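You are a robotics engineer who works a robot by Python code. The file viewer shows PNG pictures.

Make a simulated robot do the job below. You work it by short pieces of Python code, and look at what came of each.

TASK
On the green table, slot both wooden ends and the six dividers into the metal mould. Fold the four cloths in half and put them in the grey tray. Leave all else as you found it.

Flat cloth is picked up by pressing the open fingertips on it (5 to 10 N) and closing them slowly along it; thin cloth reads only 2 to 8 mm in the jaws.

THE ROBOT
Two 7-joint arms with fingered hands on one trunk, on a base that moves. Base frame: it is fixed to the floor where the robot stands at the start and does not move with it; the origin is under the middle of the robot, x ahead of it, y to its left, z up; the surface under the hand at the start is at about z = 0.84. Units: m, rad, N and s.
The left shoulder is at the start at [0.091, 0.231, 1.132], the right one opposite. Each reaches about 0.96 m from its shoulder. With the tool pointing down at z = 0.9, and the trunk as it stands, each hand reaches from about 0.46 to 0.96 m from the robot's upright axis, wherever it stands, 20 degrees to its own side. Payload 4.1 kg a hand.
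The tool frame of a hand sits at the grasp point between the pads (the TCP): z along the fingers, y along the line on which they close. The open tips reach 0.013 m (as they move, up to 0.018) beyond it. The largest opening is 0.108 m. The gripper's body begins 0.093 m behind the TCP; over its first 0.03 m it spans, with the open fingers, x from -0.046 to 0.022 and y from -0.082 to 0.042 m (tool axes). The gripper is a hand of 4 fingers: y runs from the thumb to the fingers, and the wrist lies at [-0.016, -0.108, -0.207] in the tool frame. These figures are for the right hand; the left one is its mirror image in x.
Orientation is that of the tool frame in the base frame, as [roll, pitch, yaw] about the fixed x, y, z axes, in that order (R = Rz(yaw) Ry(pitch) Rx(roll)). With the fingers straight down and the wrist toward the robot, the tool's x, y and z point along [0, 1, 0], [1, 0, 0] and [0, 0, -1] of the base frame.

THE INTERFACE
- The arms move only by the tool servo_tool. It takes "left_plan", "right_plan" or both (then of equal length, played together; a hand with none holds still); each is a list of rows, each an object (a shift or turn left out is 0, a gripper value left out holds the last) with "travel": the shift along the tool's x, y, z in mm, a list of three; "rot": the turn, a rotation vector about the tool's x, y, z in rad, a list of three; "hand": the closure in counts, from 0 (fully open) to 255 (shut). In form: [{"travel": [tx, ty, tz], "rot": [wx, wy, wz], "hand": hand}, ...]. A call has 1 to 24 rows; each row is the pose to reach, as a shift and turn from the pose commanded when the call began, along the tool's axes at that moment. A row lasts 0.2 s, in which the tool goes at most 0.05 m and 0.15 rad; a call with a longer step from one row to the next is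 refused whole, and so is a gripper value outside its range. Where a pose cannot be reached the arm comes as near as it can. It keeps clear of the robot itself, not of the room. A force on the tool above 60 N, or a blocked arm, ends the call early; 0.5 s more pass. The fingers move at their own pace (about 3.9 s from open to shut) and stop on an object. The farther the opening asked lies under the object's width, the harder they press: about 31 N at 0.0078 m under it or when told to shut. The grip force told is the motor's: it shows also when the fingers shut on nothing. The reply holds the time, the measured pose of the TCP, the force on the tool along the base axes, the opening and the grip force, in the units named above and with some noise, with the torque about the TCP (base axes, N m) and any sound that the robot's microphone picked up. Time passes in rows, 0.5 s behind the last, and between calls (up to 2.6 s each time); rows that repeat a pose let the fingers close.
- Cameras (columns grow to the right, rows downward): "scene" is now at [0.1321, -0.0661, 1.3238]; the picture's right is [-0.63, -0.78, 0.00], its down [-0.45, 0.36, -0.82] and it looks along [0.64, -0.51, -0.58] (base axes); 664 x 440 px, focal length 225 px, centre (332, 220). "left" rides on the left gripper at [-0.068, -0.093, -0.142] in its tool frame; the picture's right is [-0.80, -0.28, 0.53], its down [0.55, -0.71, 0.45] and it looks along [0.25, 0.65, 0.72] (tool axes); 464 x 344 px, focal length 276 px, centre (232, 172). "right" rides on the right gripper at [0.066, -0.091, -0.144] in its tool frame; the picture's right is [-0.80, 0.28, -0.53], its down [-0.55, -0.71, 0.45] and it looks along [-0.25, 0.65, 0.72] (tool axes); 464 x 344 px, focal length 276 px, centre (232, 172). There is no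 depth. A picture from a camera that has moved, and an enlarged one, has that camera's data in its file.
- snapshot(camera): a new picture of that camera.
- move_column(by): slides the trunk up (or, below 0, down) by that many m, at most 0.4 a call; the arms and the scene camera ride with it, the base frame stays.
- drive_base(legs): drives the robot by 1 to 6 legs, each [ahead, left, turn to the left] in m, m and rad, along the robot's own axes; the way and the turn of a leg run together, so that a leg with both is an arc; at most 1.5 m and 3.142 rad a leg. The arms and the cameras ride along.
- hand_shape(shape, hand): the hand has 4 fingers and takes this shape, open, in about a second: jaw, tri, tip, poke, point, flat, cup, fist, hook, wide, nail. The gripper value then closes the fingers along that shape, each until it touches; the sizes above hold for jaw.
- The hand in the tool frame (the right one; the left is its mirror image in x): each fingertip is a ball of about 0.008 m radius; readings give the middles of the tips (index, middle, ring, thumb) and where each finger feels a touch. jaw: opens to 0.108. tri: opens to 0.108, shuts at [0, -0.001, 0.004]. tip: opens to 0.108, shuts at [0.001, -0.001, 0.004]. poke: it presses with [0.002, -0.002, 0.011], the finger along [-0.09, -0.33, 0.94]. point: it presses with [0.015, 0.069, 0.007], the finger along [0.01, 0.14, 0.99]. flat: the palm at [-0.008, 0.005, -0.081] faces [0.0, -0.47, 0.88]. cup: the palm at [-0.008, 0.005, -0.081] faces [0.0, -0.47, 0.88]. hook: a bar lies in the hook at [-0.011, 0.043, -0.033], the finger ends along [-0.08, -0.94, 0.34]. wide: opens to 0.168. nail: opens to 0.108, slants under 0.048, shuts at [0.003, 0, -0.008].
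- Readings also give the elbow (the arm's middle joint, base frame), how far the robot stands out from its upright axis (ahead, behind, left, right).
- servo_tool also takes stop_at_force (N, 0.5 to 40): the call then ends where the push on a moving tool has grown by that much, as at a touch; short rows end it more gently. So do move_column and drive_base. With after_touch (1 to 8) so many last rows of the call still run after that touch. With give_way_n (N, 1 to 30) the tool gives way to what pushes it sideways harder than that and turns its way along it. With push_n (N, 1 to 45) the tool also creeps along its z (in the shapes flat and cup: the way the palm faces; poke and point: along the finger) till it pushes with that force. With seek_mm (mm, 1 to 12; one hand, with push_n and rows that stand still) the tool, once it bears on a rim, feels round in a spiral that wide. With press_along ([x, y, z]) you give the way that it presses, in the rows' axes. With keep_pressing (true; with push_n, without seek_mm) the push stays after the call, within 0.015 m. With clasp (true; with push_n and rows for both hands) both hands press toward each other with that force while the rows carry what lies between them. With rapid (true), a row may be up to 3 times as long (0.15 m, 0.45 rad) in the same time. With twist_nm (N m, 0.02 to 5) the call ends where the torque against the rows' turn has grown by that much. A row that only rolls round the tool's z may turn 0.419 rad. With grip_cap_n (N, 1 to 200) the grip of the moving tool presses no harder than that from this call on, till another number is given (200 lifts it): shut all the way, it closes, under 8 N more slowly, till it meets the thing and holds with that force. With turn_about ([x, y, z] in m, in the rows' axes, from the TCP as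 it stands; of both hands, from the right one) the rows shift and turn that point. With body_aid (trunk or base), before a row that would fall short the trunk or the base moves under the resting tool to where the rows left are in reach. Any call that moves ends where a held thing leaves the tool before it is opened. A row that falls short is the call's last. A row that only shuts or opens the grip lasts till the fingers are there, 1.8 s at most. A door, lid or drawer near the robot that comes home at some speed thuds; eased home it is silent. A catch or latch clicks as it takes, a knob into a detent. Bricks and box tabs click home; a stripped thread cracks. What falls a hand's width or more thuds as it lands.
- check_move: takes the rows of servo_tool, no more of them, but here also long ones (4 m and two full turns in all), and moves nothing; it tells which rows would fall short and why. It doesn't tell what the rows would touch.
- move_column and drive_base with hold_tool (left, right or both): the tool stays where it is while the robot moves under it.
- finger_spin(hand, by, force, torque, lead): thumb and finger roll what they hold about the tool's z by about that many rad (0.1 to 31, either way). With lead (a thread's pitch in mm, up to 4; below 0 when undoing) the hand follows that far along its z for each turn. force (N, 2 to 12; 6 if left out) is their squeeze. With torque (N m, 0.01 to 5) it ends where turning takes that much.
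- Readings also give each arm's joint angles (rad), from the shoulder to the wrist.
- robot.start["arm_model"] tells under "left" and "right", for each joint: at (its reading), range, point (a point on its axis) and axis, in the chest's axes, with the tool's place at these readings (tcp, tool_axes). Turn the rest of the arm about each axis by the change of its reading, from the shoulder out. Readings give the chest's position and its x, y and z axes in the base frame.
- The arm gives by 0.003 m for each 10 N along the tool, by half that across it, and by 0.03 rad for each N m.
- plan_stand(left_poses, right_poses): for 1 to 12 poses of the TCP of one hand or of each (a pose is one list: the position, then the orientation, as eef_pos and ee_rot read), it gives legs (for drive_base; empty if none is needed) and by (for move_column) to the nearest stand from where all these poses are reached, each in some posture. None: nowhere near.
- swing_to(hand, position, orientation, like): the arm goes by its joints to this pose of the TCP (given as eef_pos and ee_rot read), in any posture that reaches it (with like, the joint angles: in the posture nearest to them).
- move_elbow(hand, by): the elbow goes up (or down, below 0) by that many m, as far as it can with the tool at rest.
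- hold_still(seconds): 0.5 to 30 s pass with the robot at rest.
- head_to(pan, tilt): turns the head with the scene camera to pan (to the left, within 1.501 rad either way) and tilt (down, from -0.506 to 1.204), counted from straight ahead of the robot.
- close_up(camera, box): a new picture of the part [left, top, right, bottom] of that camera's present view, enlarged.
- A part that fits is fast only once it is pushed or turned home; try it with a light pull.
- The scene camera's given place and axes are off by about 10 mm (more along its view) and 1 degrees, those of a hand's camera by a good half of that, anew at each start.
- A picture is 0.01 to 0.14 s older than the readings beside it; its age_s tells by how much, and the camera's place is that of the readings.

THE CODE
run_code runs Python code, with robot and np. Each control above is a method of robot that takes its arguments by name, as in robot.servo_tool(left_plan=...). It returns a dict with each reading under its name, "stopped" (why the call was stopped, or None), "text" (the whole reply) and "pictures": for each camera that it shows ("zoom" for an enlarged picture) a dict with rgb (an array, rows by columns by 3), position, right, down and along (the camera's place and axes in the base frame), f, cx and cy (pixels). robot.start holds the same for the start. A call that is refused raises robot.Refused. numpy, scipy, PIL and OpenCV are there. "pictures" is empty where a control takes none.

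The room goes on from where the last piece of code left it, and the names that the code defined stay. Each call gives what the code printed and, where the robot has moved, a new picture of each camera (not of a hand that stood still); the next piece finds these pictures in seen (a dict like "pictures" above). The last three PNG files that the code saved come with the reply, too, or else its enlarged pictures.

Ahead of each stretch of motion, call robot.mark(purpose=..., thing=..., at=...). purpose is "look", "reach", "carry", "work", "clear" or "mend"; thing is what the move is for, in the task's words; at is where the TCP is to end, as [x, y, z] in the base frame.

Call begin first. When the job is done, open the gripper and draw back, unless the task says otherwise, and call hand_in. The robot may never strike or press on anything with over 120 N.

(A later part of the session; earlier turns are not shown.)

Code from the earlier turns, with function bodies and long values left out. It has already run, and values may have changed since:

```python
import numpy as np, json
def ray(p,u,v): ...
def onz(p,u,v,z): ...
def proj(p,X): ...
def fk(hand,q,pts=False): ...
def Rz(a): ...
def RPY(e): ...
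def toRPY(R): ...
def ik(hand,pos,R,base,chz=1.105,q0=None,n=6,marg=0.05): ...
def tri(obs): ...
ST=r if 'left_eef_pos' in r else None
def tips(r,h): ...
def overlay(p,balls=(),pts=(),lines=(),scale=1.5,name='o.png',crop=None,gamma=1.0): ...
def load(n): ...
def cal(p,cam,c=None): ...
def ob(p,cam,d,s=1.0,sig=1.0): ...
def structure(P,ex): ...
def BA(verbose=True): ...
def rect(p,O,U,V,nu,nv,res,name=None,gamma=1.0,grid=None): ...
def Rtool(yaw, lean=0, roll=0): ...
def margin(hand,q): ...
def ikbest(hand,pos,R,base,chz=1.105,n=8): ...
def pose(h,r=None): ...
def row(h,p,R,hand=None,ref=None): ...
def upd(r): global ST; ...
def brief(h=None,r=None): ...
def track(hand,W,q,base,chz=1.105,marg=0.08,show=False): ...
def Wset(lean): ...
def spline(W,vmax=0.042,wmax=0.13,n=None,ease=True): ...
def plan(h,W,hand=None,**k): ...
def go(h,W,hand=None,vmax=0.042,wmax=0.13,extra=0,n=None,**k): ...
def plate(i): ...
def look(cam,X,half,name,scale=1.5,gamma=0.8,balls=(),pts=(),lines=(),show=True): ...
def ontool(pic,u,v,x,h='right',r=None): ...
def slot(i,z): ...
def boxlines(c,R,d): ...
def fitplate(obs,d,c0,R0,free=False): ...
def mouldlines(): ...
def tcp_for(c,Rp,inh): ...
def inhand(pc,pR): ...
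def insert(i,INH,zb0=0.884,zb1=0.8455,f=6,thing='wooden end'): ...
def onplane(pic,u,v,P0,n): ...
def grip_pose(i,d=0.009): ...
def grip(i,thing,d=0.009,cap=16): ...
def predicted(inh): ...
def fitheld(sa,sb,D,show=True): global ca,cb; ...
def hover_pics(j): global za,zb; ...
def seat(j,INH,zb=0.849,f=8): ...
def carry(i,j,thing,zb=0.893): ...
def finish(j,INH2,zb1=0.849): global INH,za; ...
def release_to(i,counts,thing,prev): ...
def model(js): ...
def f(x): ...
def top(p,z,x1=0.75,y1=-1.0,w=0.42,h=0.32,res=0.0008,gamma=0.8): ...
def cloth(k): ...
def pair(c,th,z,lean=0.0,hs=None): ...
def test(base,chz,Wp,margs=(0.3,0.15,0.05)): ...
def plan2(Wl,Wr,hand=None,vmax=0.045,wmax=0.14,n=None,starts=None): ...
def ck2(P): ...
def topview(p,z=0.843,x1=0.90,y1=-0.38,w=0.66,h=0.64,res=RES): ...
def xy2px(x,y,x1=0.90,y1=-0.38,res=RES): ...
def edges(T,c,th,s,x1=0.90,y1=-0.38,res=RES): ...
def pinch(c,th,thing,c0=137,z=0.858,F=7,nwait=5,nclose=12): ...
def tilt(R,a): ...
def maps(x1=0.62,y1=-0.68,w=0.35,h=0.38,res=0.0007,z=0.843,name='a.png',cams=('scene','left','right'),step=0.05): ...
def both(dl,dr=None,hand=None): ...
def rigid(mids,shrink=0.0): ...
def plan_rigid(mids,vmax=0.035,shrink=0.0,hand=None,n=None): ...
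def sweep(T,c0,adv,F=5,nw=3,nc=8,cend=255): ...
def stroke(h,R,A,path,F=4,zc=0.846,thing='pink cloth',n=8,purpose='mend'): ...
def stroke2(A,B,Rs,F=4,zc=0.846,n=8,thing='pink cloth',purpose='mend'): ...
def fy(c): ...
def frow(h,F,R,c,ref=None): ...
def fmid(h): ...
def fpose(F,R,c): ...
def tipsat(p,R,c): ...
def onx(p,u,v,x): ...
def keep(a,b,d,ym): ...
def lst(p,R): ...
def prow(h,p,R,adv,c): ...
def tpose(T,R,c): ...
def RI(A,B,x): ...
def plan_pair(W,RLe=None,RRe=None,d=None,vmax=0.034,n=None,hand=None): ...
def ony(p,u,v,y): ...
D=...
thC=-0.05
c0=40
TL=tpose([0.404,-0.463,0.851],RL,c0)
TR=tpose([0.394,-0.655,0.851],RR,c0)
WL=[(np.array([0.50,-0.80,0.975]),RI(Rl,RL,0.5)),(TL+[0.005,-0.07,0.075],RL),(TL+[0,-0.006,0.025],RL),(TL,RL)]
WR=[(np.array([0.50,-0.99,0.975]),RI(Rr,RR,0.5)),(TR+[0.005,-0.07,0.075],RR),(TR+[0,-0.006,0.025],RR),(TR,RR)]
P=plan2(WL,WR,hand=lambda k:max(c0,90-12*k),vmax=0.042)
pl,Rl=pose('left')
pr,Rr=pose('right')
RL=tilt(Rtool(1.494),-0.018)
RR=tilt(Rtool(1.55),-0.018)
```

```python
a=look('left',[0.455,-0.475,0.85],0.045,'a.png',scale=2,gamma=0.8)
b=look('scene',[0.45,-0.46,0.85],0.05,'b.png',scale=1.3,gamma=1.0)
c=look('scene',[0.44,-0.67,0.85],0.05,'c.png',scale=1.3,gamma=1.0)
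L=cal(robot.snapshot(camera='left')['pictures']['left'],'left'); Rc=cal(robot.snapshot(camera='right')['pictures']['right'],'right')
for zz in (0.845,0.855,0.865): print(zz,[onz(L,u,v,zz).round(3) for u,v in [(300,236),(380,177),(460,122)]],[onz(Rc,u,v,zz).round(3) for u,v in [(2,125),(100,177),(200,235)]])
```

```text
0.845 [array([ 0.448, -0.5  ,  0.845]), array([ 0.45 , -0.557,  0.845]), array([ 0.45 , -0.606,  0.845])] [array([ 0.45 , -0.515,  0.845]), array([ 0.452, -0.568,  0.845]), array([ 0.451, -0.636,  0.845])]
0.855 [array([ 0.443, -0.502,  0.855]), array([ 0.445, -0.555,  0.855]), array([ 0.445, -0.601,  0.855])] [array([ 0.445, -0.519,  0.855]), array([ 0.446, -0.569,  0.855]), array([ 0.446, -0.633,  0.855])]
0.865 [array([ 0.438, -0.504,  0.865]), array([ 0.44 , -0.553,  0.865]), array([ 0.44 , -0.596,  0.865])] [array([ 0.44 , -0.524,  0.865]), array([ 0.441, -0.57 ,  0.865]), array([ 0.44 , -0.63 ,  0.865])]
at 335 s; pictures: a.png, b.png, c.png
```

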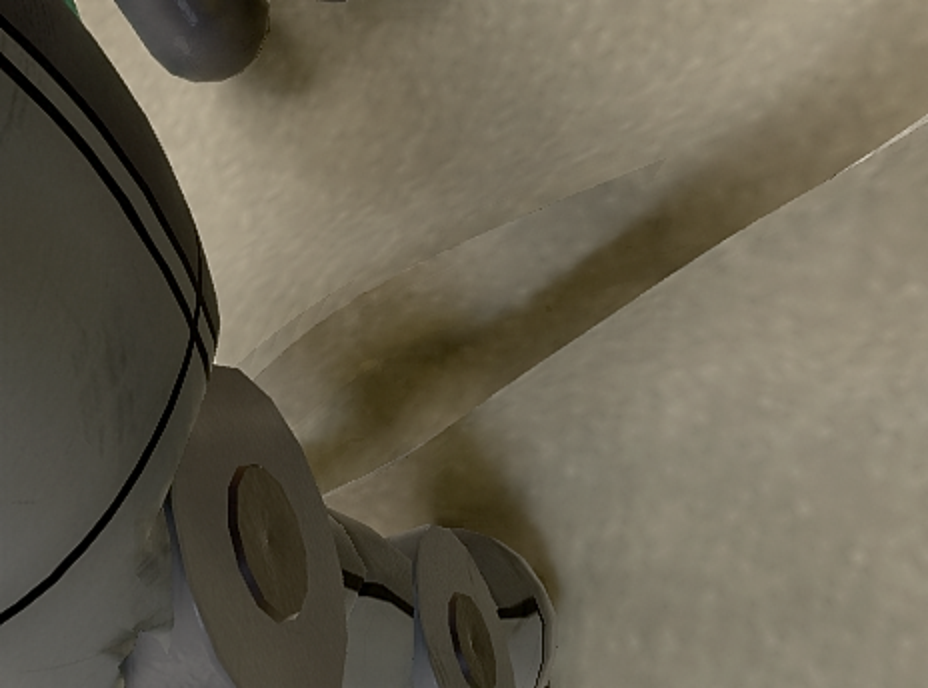

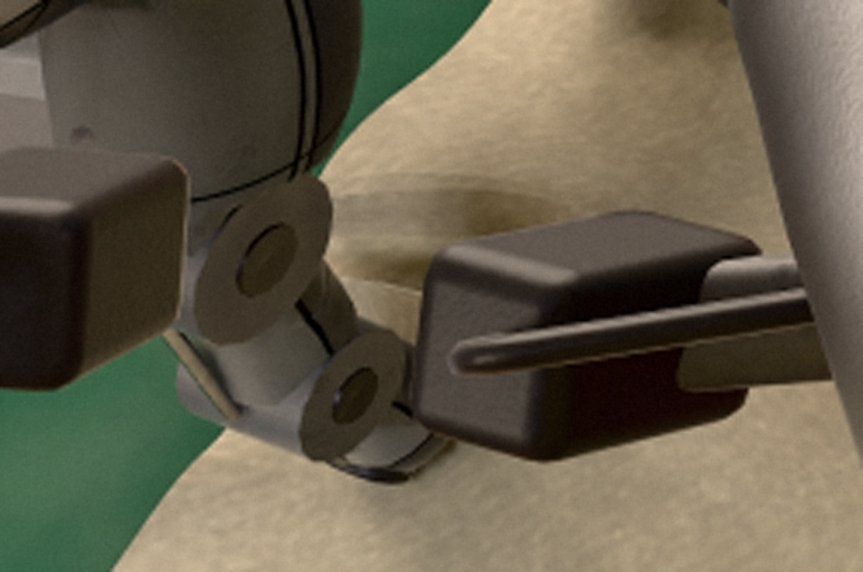

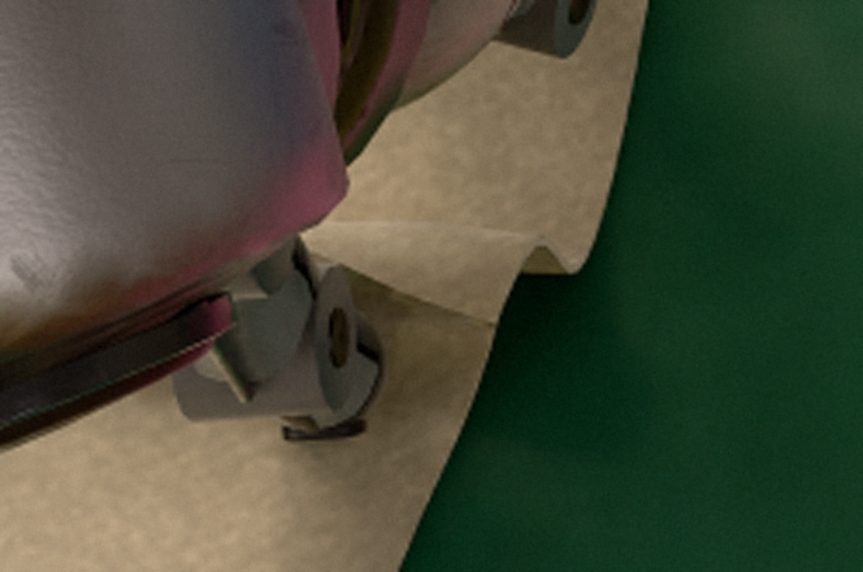

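```python
pl,Rl=pose('left'); pr,Rr=pose('right')
RL=tilt(Rtool(1.494),-0.055); RR=tilt(Rtool(1.55),-0.055)
cs=[125,140,155,170,186,200,214,228,242,255,255,255]
sh=[0.002,0.005,0.008,0.0115,0.015]+[0.015]*7
dz=[0.0008,0.001,0.001,0.0008,0.0006,0.0004,0.0002,0,0,0,0,0]
def rows_from(k0):
    P={}
    for h,p,R,f in(('left',pl,RL,1.05),('right',pr,RR,0.9)):
        p=np.array(p); p[2]=pose(h)[0][2]
        P[h+'_plan']=[prow(h,p+[0,0,z_],R,-s_*f,c) for c,s_,z_ in list(zip(cs,sh,dz))[k0:]]
    return P
robot.mark(purpose='work',thing='cream cloth',at=list(pr+[-0.014,0,0]))
import re; k=0
for attempt in range(3):
    r=upd(robot.servo_tool(**rows_from(k),push_n=4))
    if not r['stopped'] or 'left the tool' not in r['stopped']: break
    print(r['stopped']); k=min(k+int(re.search(r'row (\d+)',r['stopped']).group(1)),len(cs)-2)
brief()
for h in('left','right'): print(tips(ST,h))
maps(0.60,-0.39,.34,.33,.0008,step=0.02)
a=look('left',[0.46,-0.50,0.85],0.08,'b.png',scale=2,gamma=0.9)
b=look('right',[0.45,-0.62,0.85],0.08,'c.png',scale=2,gamma=1.0)
```

```text
left t 340.7 pos [0.455, -0.4675, 0.8522] rot [3.084, 0.002, 1.494] F [0.7, 1.2, 3.5] w 0.0078 grip 13.7 q [1.244, 1.682, -1.761, 2.337, -2.674, 0.707, -1.67]
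right t 340.7 pos [0.448, -0.6567, 0.853] rot [3.082, 0.003, 1.553] F [-0.3, 0.1, 4.0] w 0.007 grip 13.6 q [1.616, 0.04, -1.581, 1.707, -2.281, 1.606, -1.047]
   left_mean force : [0.93, 1.32, 4.58]
   right_mean force : [-0.58, -0.41, 3.11]
   left joints allow a turn about the tool's z of : [0.349, -1.222]
   right joints allow a turn about the tool's z of : [5.236, -1.571]
[[ 0.4658 -0.4772  0.8487]
 [ 0.4647 -0.4591  0.8494]
 [ 0.4492 -0.4395  0.9226]
 [ 0.4503 -0.4688  0.8513]]
[[ 0.4561 -0.6484  0.8511]
 [ 0.4563 -0.667   0.8508]
 [ 0.439  -0.6839  0.9238]
 [ 0.4405 -0.6555  0.8501]]
at 341 s; pictures: scene, right, left, a.png, b.png, c.png
```

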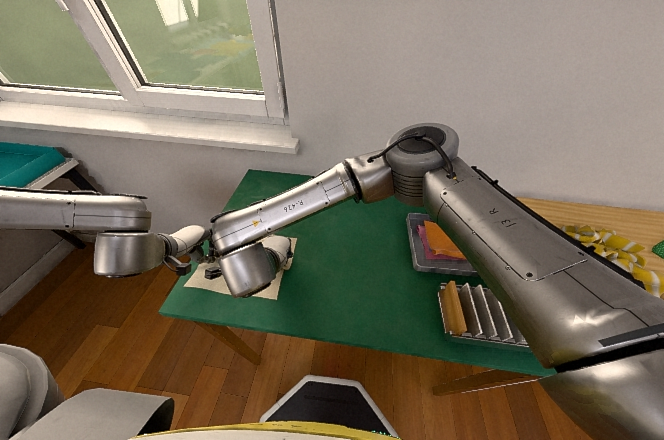

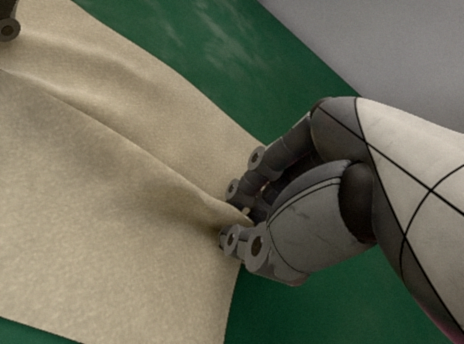

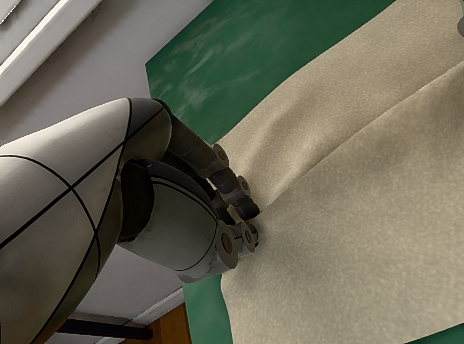

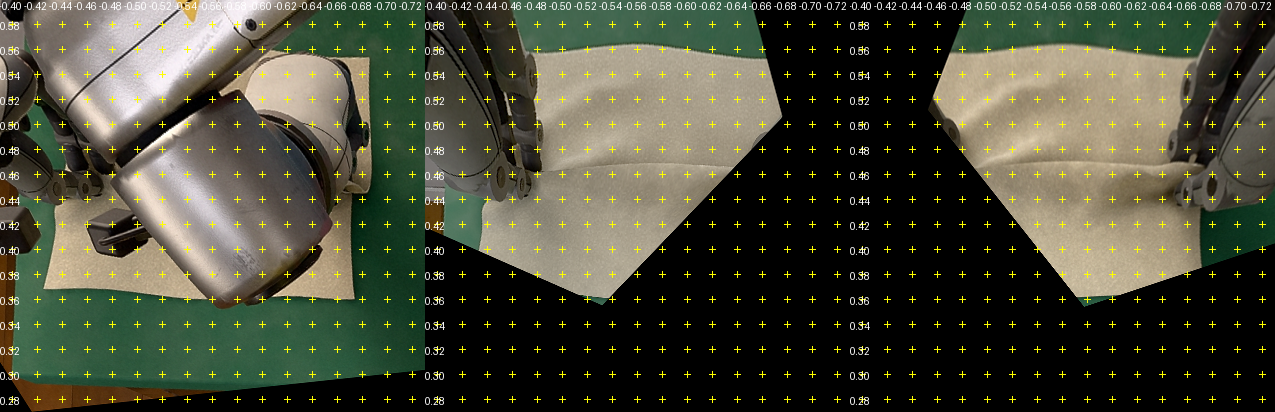

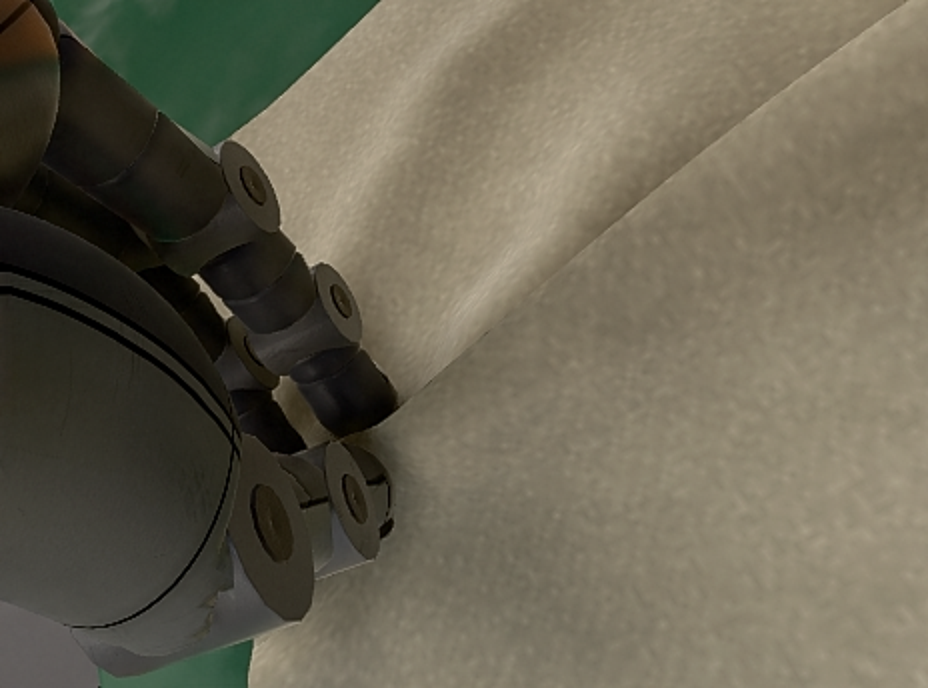

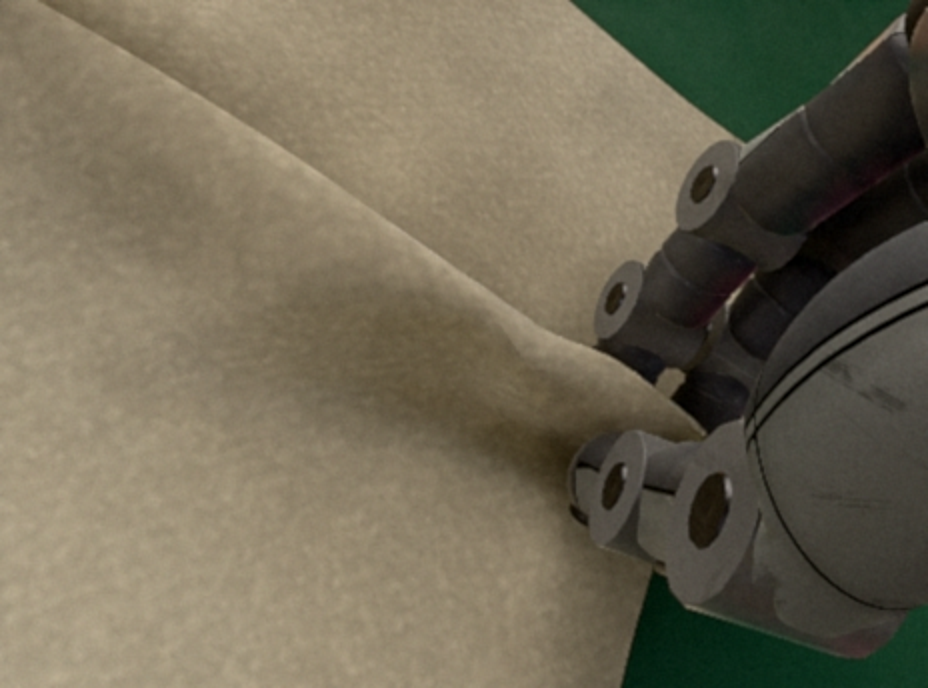

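```python
robot.mark(purpose='work',thing='cream cloth',at=list(pose('right')[0]+[0.02,-0.03,0.18]))
r=upd(robot.servo_tool(**both([[0,0,d/1000] for d in (2,4,7,12,19,27,33)]))); brief()
a=look('left',[0.46,-0.50,0.87],0.10,'b.png',scale=2,gamma=0.9)
b=look('right',[0.45,-0.62,0.87],0.10,'c.png',scale=2,gamma=1.0)
```

```text
left t 342.8 pos [0.4553, -0.4683, 0.8839] rot [3.086, 0.003, 1.494] F [1.3, -1.4, -0.1] w 0.0058 grip 14.2 q [1.316, 1.745, -1.752, 2.354, -2.531, 0.695, -1.785]
right t 342.8 pos [0.4487, -0.6568, 0.8846] rot [3.082, 0.003, 1.551] F [-0.5, 0.5, -1.6] w 0.007 grip 13.5 q [1.663, 0.068, -1.534, 1.738, -2.231, 1.628, -1.063]
   left joints allow a turn about the tool's z of : [0.175, -5.585]
   right joints allow a turn about the tool's z of : [5.236, -1.396]
at 343 s; pictures: scene, right, left, b.png, c.png
```

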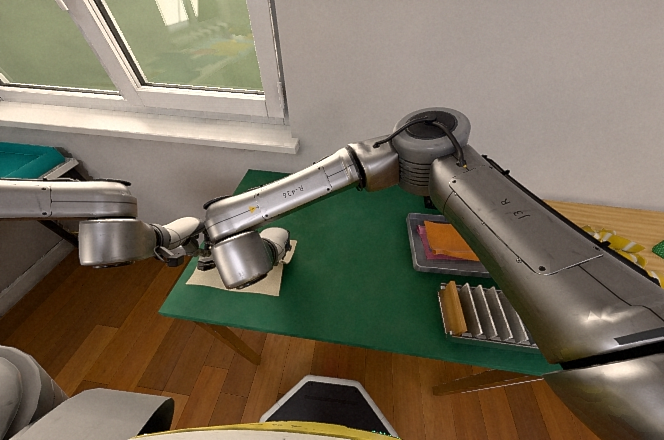

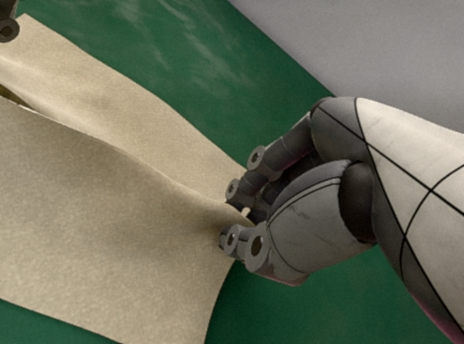

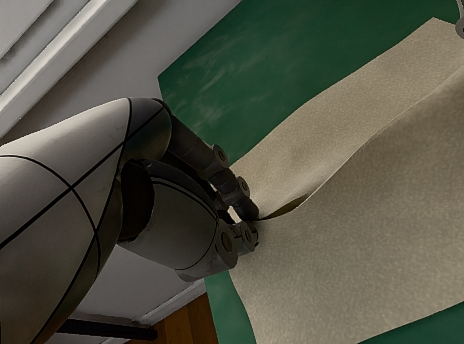

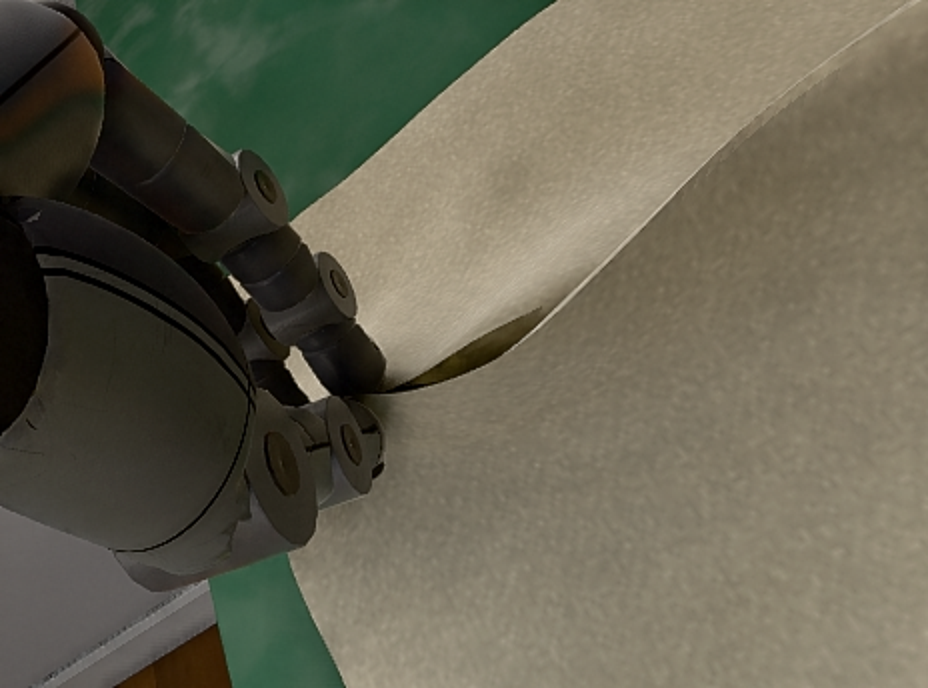

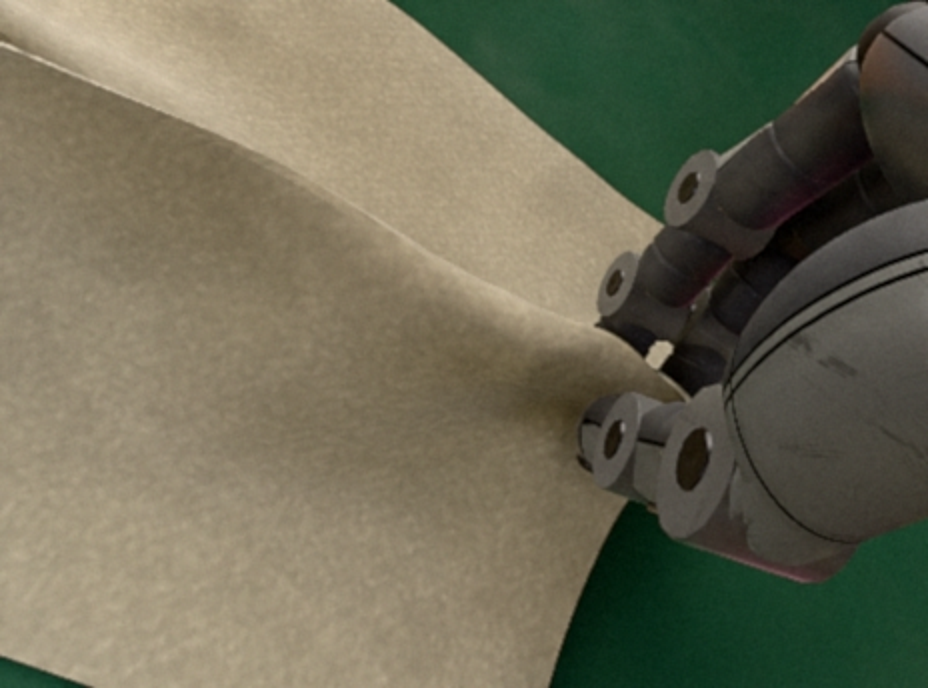

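```python
RL=tilt(Rtool(1.535),-0.03); RR=tilt(Rtool(1.595),-0.03)
P=plan_pair([(0.456,0.94,0.449,0.94,-0.563),(0.465,1.0,0.459,1.0,-0.585),(0.50,1.03,0.497,1.03,-0.68),(0.55,1.035,0.55,1.035,-0.85)],RL,RR,vmax=0.026)
if ck2(P):
    robot.mark(purpose='carry',thing='cream cloth',at=[0.55,-0.945,1.035])
    r=upd(robot.servo_tool(**P)); brief()
    z=look('scene',[0.55,-0.85,0.97],0.2,'a.png',scale=1.5,gamma=1.0)
```

```text
17 ['every row is in reach']
left t 347.5 pos [0.5496, -0.7545, 1.0344] rot [3.107, 0.003, 1.536] F [-0.1, -0.3, -1.3] w 0.0026 grip 13.9 q [1.763, 0.977, -1.494, 2.131, -2.012, 1.318, -1.539]
right t 347.5 pos [0.5505, -0.9435, 1.0343] rot [3.112, 0.0, 1.599] F [-1.4, -0.7, -1.0] w 0.007 grip 14.4 q [1.641, 1.044, -1.367, 2.152, -2.03, 1.375, -1.627]
   left joints allow a turn about the tool's z of : [0.873, -5.236]
   right joints allow a turn about the tool's z of : [5.236, -0.873]
at 348 s; pictures: scene, right, left, a.png
```

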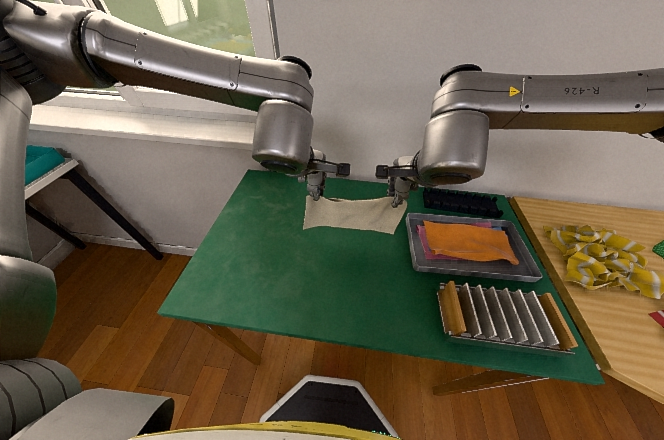

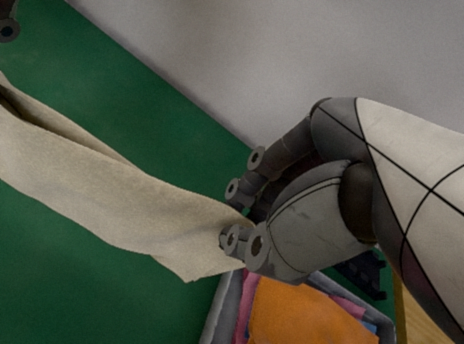

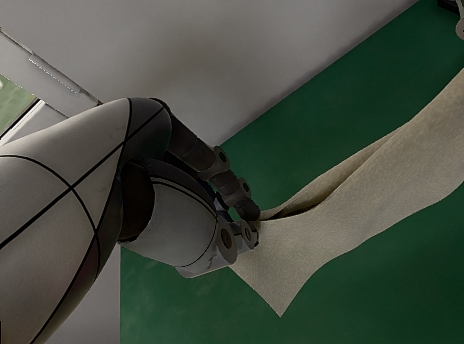

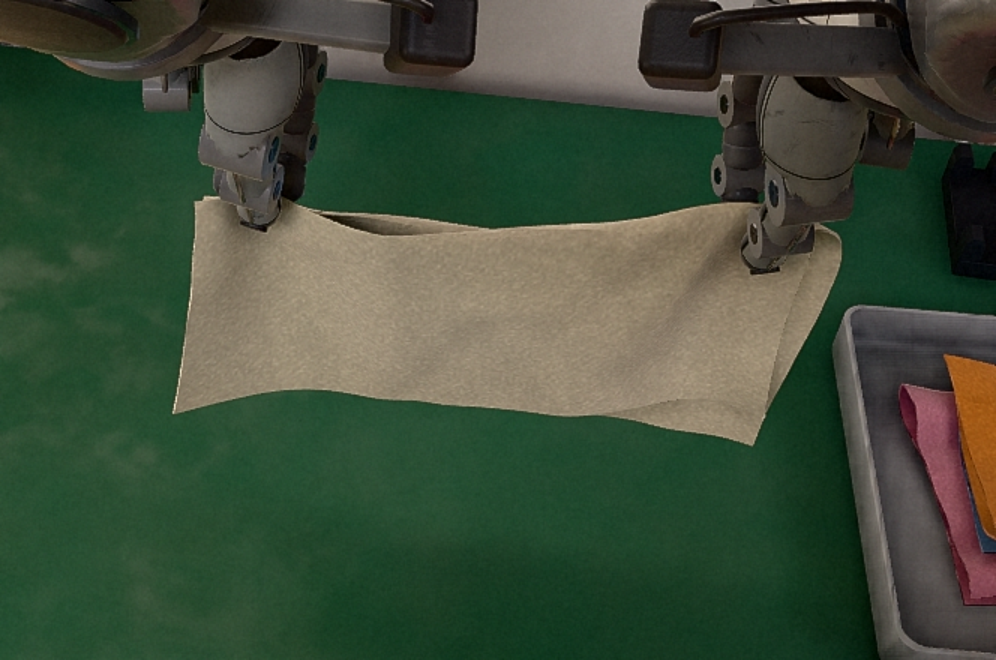

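```python
zc=cal(z,'scene'); z_before=zc; pl0=pose('left')[0]; pr0=pose('right')[0]
L=cal(seen['left'],'left'); Rc=cal(seen['right'],'right'); s=1.5
X,e=tri([(zc,173/s,413/s),(L,281,317)]); print('NL',X,e,X-pl0)
for uv in [(183,281),(196,279)]:
    X,e=tri([(zc,766/s,415/s),(Rc,*uv)]); print('NR',uv,X,e,X-pr0)
    X,e=tri([(zc,752/s,445/s),(Rc,*uv)]); print('FR',uv,X,e,X-pr0)
b=look('right',[0.53,-0.95,0.95],0.06,'b.png',scale=2,gamma=1.0)
c=look('scene',[0.59,-1.2,0.87],0.2,'c.png',scale=1.7)
a=look('scene',[0.54,-0.74,0.98],0.08,'a.png',scale=1.3,gamma=1.0)
```

```text
NL [ 0.517  -0.7212  0.9375] [np.float64(0.0011), np.float64(0.0011)] [-0.0326  0.0333 -0.0969]
NR (183, 281) [ 0.5372 -0.9567  0.9446] [np.float64(0.0049), np.float64(0.0049)] [-0.0133 -0.0132 -0.0897]
FR (183, 281) [ 0.5483 -0.963   0.9117] [np.float64(0.0011), np.float64(0.0011)] [-0.0022 -0.0195 -0.1226]
NR (196, 279) [ 0.5473 -0.9652  0.9343] [np.float64(0.0003), np.float64(0.0003)] [-0.0032 -0.0217 -0.1   ]
FR (196, 279) [ 0.5578 -0.9715  0.9033] [np.float64(0.005), np.float64(0.005)] [ 0.0073 -0.028  -0.131 ]
at 348 s; pictures: b.png, c.png, a.png
```

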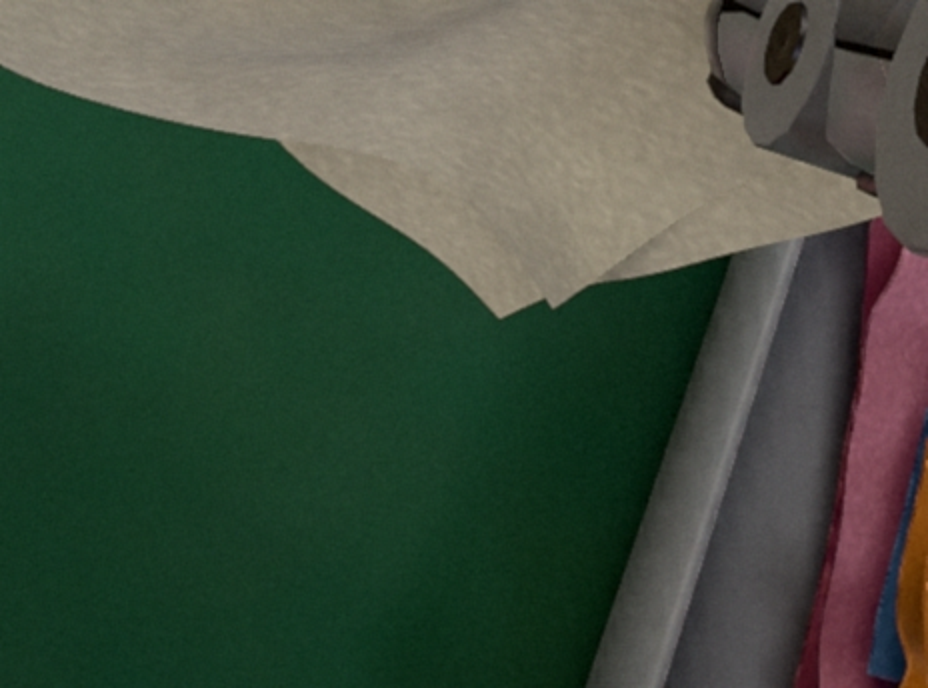

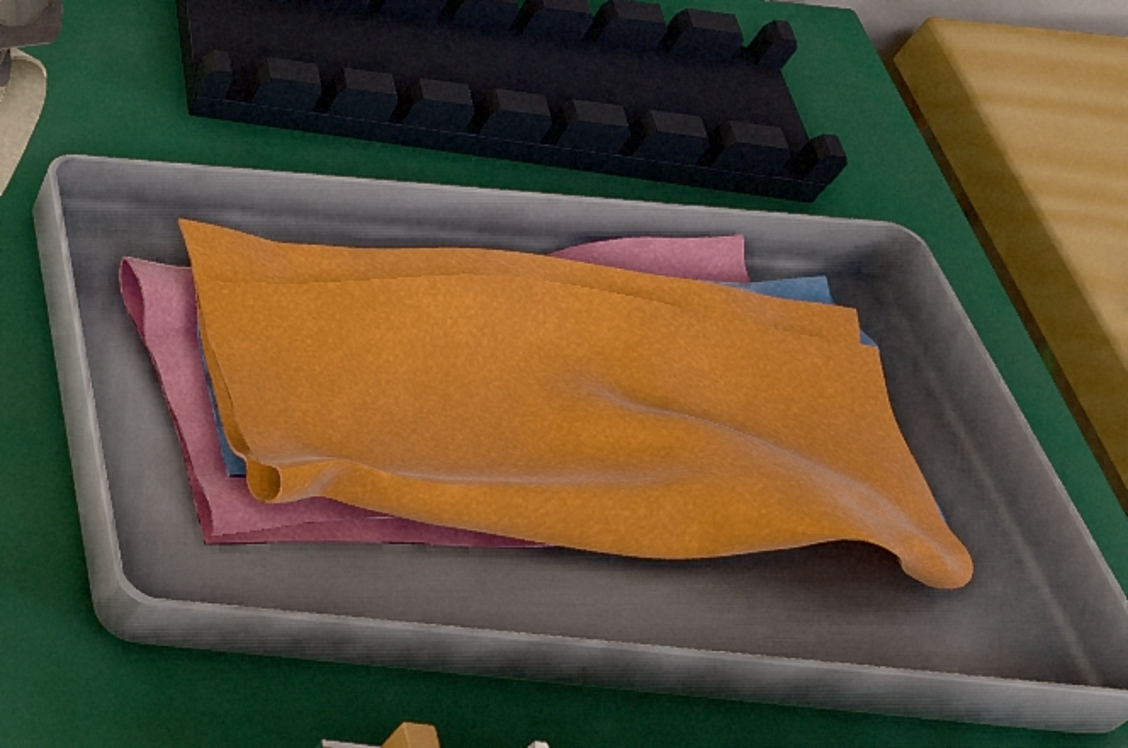

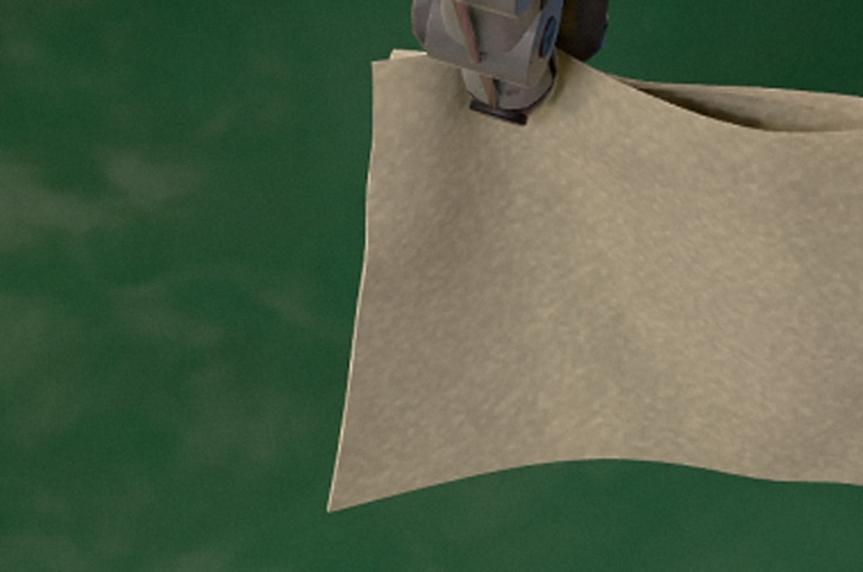

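```python
ym=-1.203; D0=0.1915
RL=tilt(Rtool(1.535),-0.03); RR=tilt(Rtool(1.595),0.08)
P=plan_pair([(0.548,1.03,0.545,1.04,-1.03),(0.537,1.005,0.53,1.02,-1.17),(0.535,0.985,0.529,0.999,ym)],RL,RR,D0,vmax=0.032)
if ck2(P):
    robot.mark(purpose='carry',thing='cream cloth',at=[0.632,-1.298,0.89])
    r=upd(robot.servo_tool(**P)); brief()
    z=look('scene',[0.57,-1.2,0.91],0.2,'a.png',scale=1.6,gamma=0.9)
```

```text
13 ['every row is in reach']
left t 351.5 pos [0.5346, -1.1085, 0.9838] rot [3.115, -0.007, 1.536] F [0.8, -0.3, -0.8] w 0.0026 grip 14.6 q [1.868, 0.017, -1.449, 1.283, -2.0, 1.426, -1.463]
right t 351.5 pos [0.5286, -1.2998, 0.9976] rot [-3.06, -0.004, 1.597] F [-0.7, 1.7, 1.3] w 0.0067 grip 14.1 q [1.243, 1.852, -1.435, 1.908, -1.56, 0.756, -2.758]
   left joints allow a turn about the tool's z of : [1.222, -0.175]
   right joints allow a turn about the tool's z of : [5.934, 0.0]
at 352 s; pictures: scene, right, left, a.png
```

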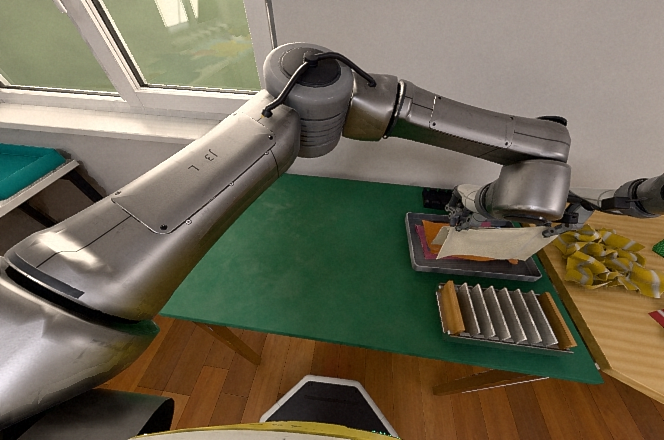

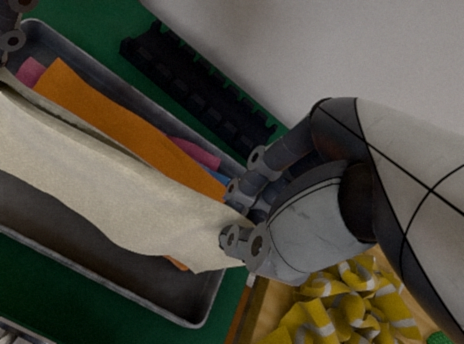

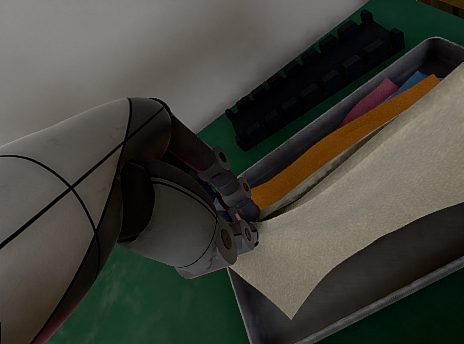

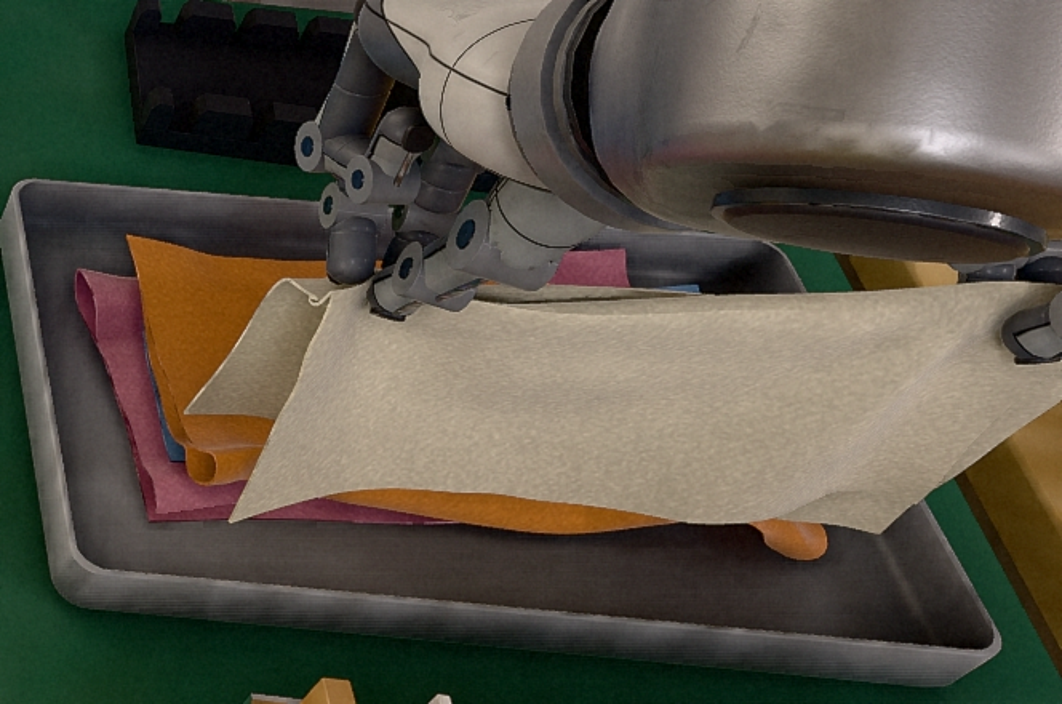

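```python
zc2=cal(z,'scene'); L=cal(seen['left'],'left'); Rc=cal(seen['right'],'right'); s=1.6
pl=pose('left')[0]; pr=pose('right')[0]
X,e=tri([(zc2,229/s,522/s),(L,291,320)]); print('NL',X,e,X-pl)
for y in (-1.06,-1.066,-1.072,-1.078,-1.084): X=ony(zc2,184/s,413/s,y); print('FL',X,X-pl,np.linalg.norm((X-pl)[[0,2]]), 'crest',ony(zc2,280/s,280/s,y)-pl)
X,e=tri([(zc2,881/s,534/s),(Rc,196,273)]); print('FR',X,e,X-pr)
b=look('right',[0.52,-1.30,0.90],0.06,'b.png',scale=2,gamma=1.0)
a=look('scene',[0.53,-1.08,0.94],0.08,'a.png',scale=1.3,gamma=1.0)
```

```text
NL [ 0.496  -1.0821  0.8869] [np.float64(0.0006), np.float64(0.0006)] [-0.0386  0.0264 -0.0969]
FL [ 0.5209 -1.06    0.9175] [-0.0137  0.0485 -0.0663] 0.0676530572274121 crest [-0.0215  0.0485  0.0183]
FL [ 0.5305 -1.066   0.9049] [-0.0041  0.0425 -0.0789] 0.07902677690555422 crest [-0.0122  0.0425  0.0079]
FL [ 0.54   -1.072   0.8922] [ 0.0054  0.0365 -0.0916] 0.09174110436894924 crest [-0.0028  0.0365 -0.0026]
FL [ 0.5496 -1.078   0.8796] [ 0.015   0.0305 -0.1042] 0.10531159689453992 crest [ 0.0065  0.0305 -0.013 ]
FL [ 0.5591 -1.084   0.8669] [ 0.0245  0.0245 -0.1169] 0.11944680027950187 crest [ 0.0158  0.0245 -0.0235]
FR [ 0.5245 -1.3269  0.8774] [np.float64(0.0005), np.float64(0.0005)] [-0.0041 -0.0271 -0.1202]
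at 352 s; pictures: b.png, a.png
```

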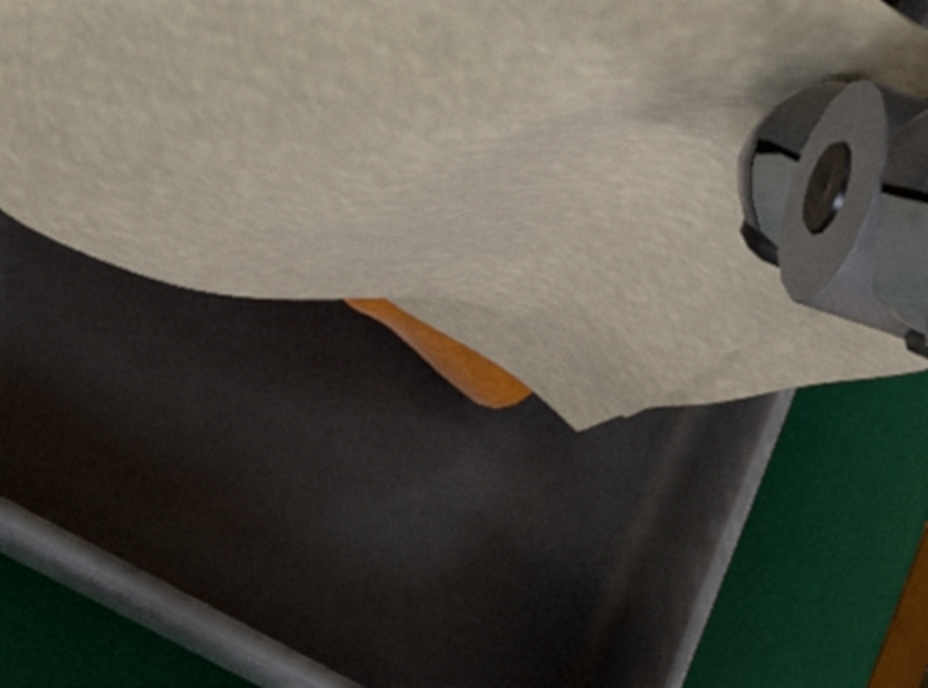

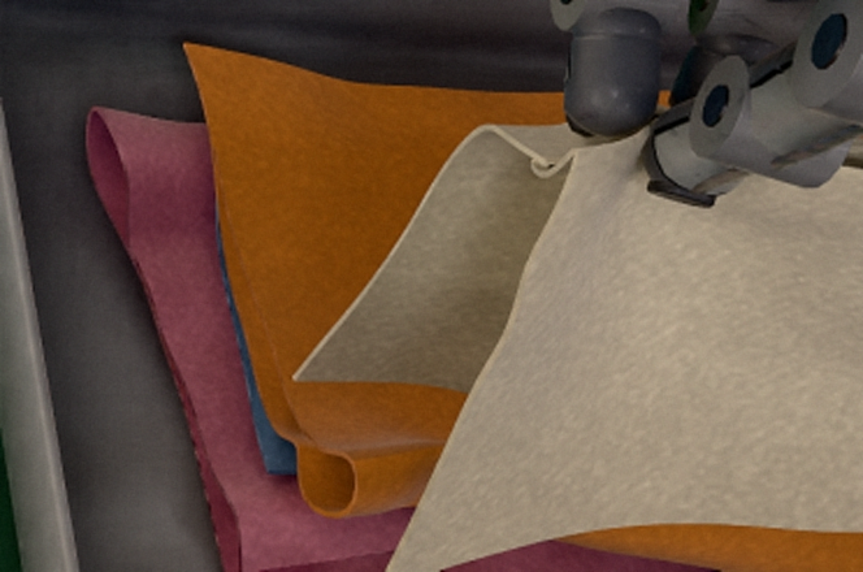

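```python
P=plan_pair([(0.518,0.978,0.526,0.991,ym),(0.520,0.968,0.531,0.982,ym),(0.540,0.959,0.548,0.972,ym),(0.560,0.952,0.547,0.962,ym)],d=0.1905,vmax=0.010)
if ck2(P):
    r=upd(robot.servo_tool(**P)); brief()
    z=look('scene',[0.57,-1.2,0.90],0.2,'a.png',scale=1.6,gamma=0.9)
    b=look('right',[0.53,-1.29,0.88],0.07,'b.png',scale=2,gamma=1.0)
    a=look('scene',[0.55,-1.08,0.90],0.08,'c.png',scale=1.3,gamma=1.0)
```

```text
9 ['every row is in reach']
left t 354.7 pos [0.5604, -1.1076, 0.952] rot [3.115, -0.007, 1.538] F [1.9, 0.3, 0.5] w 0.002 grip 14.2 q [1.819, -0.002, -1.492, 1.208, -2.032, 1.36, -1.497]
right t 354.7 pos [0.5472, -1.2972, 0.9622] rot [-3.06, -0.004, 1.597] F [-0.2, -1.6, 2.6] w 0.0067 grip 14.3 q [1.264, 1.773, -1.524, 1.859, -1.621, 0.693, -2.712]
   left joints allow a turn about the tool's z of : [1.047, -0.175]
   right joints allow a turn about the tool's z of : [5.934, 0.0]
at 355 s; pictures: scene, right, left, a.png, b.png, c.png
```

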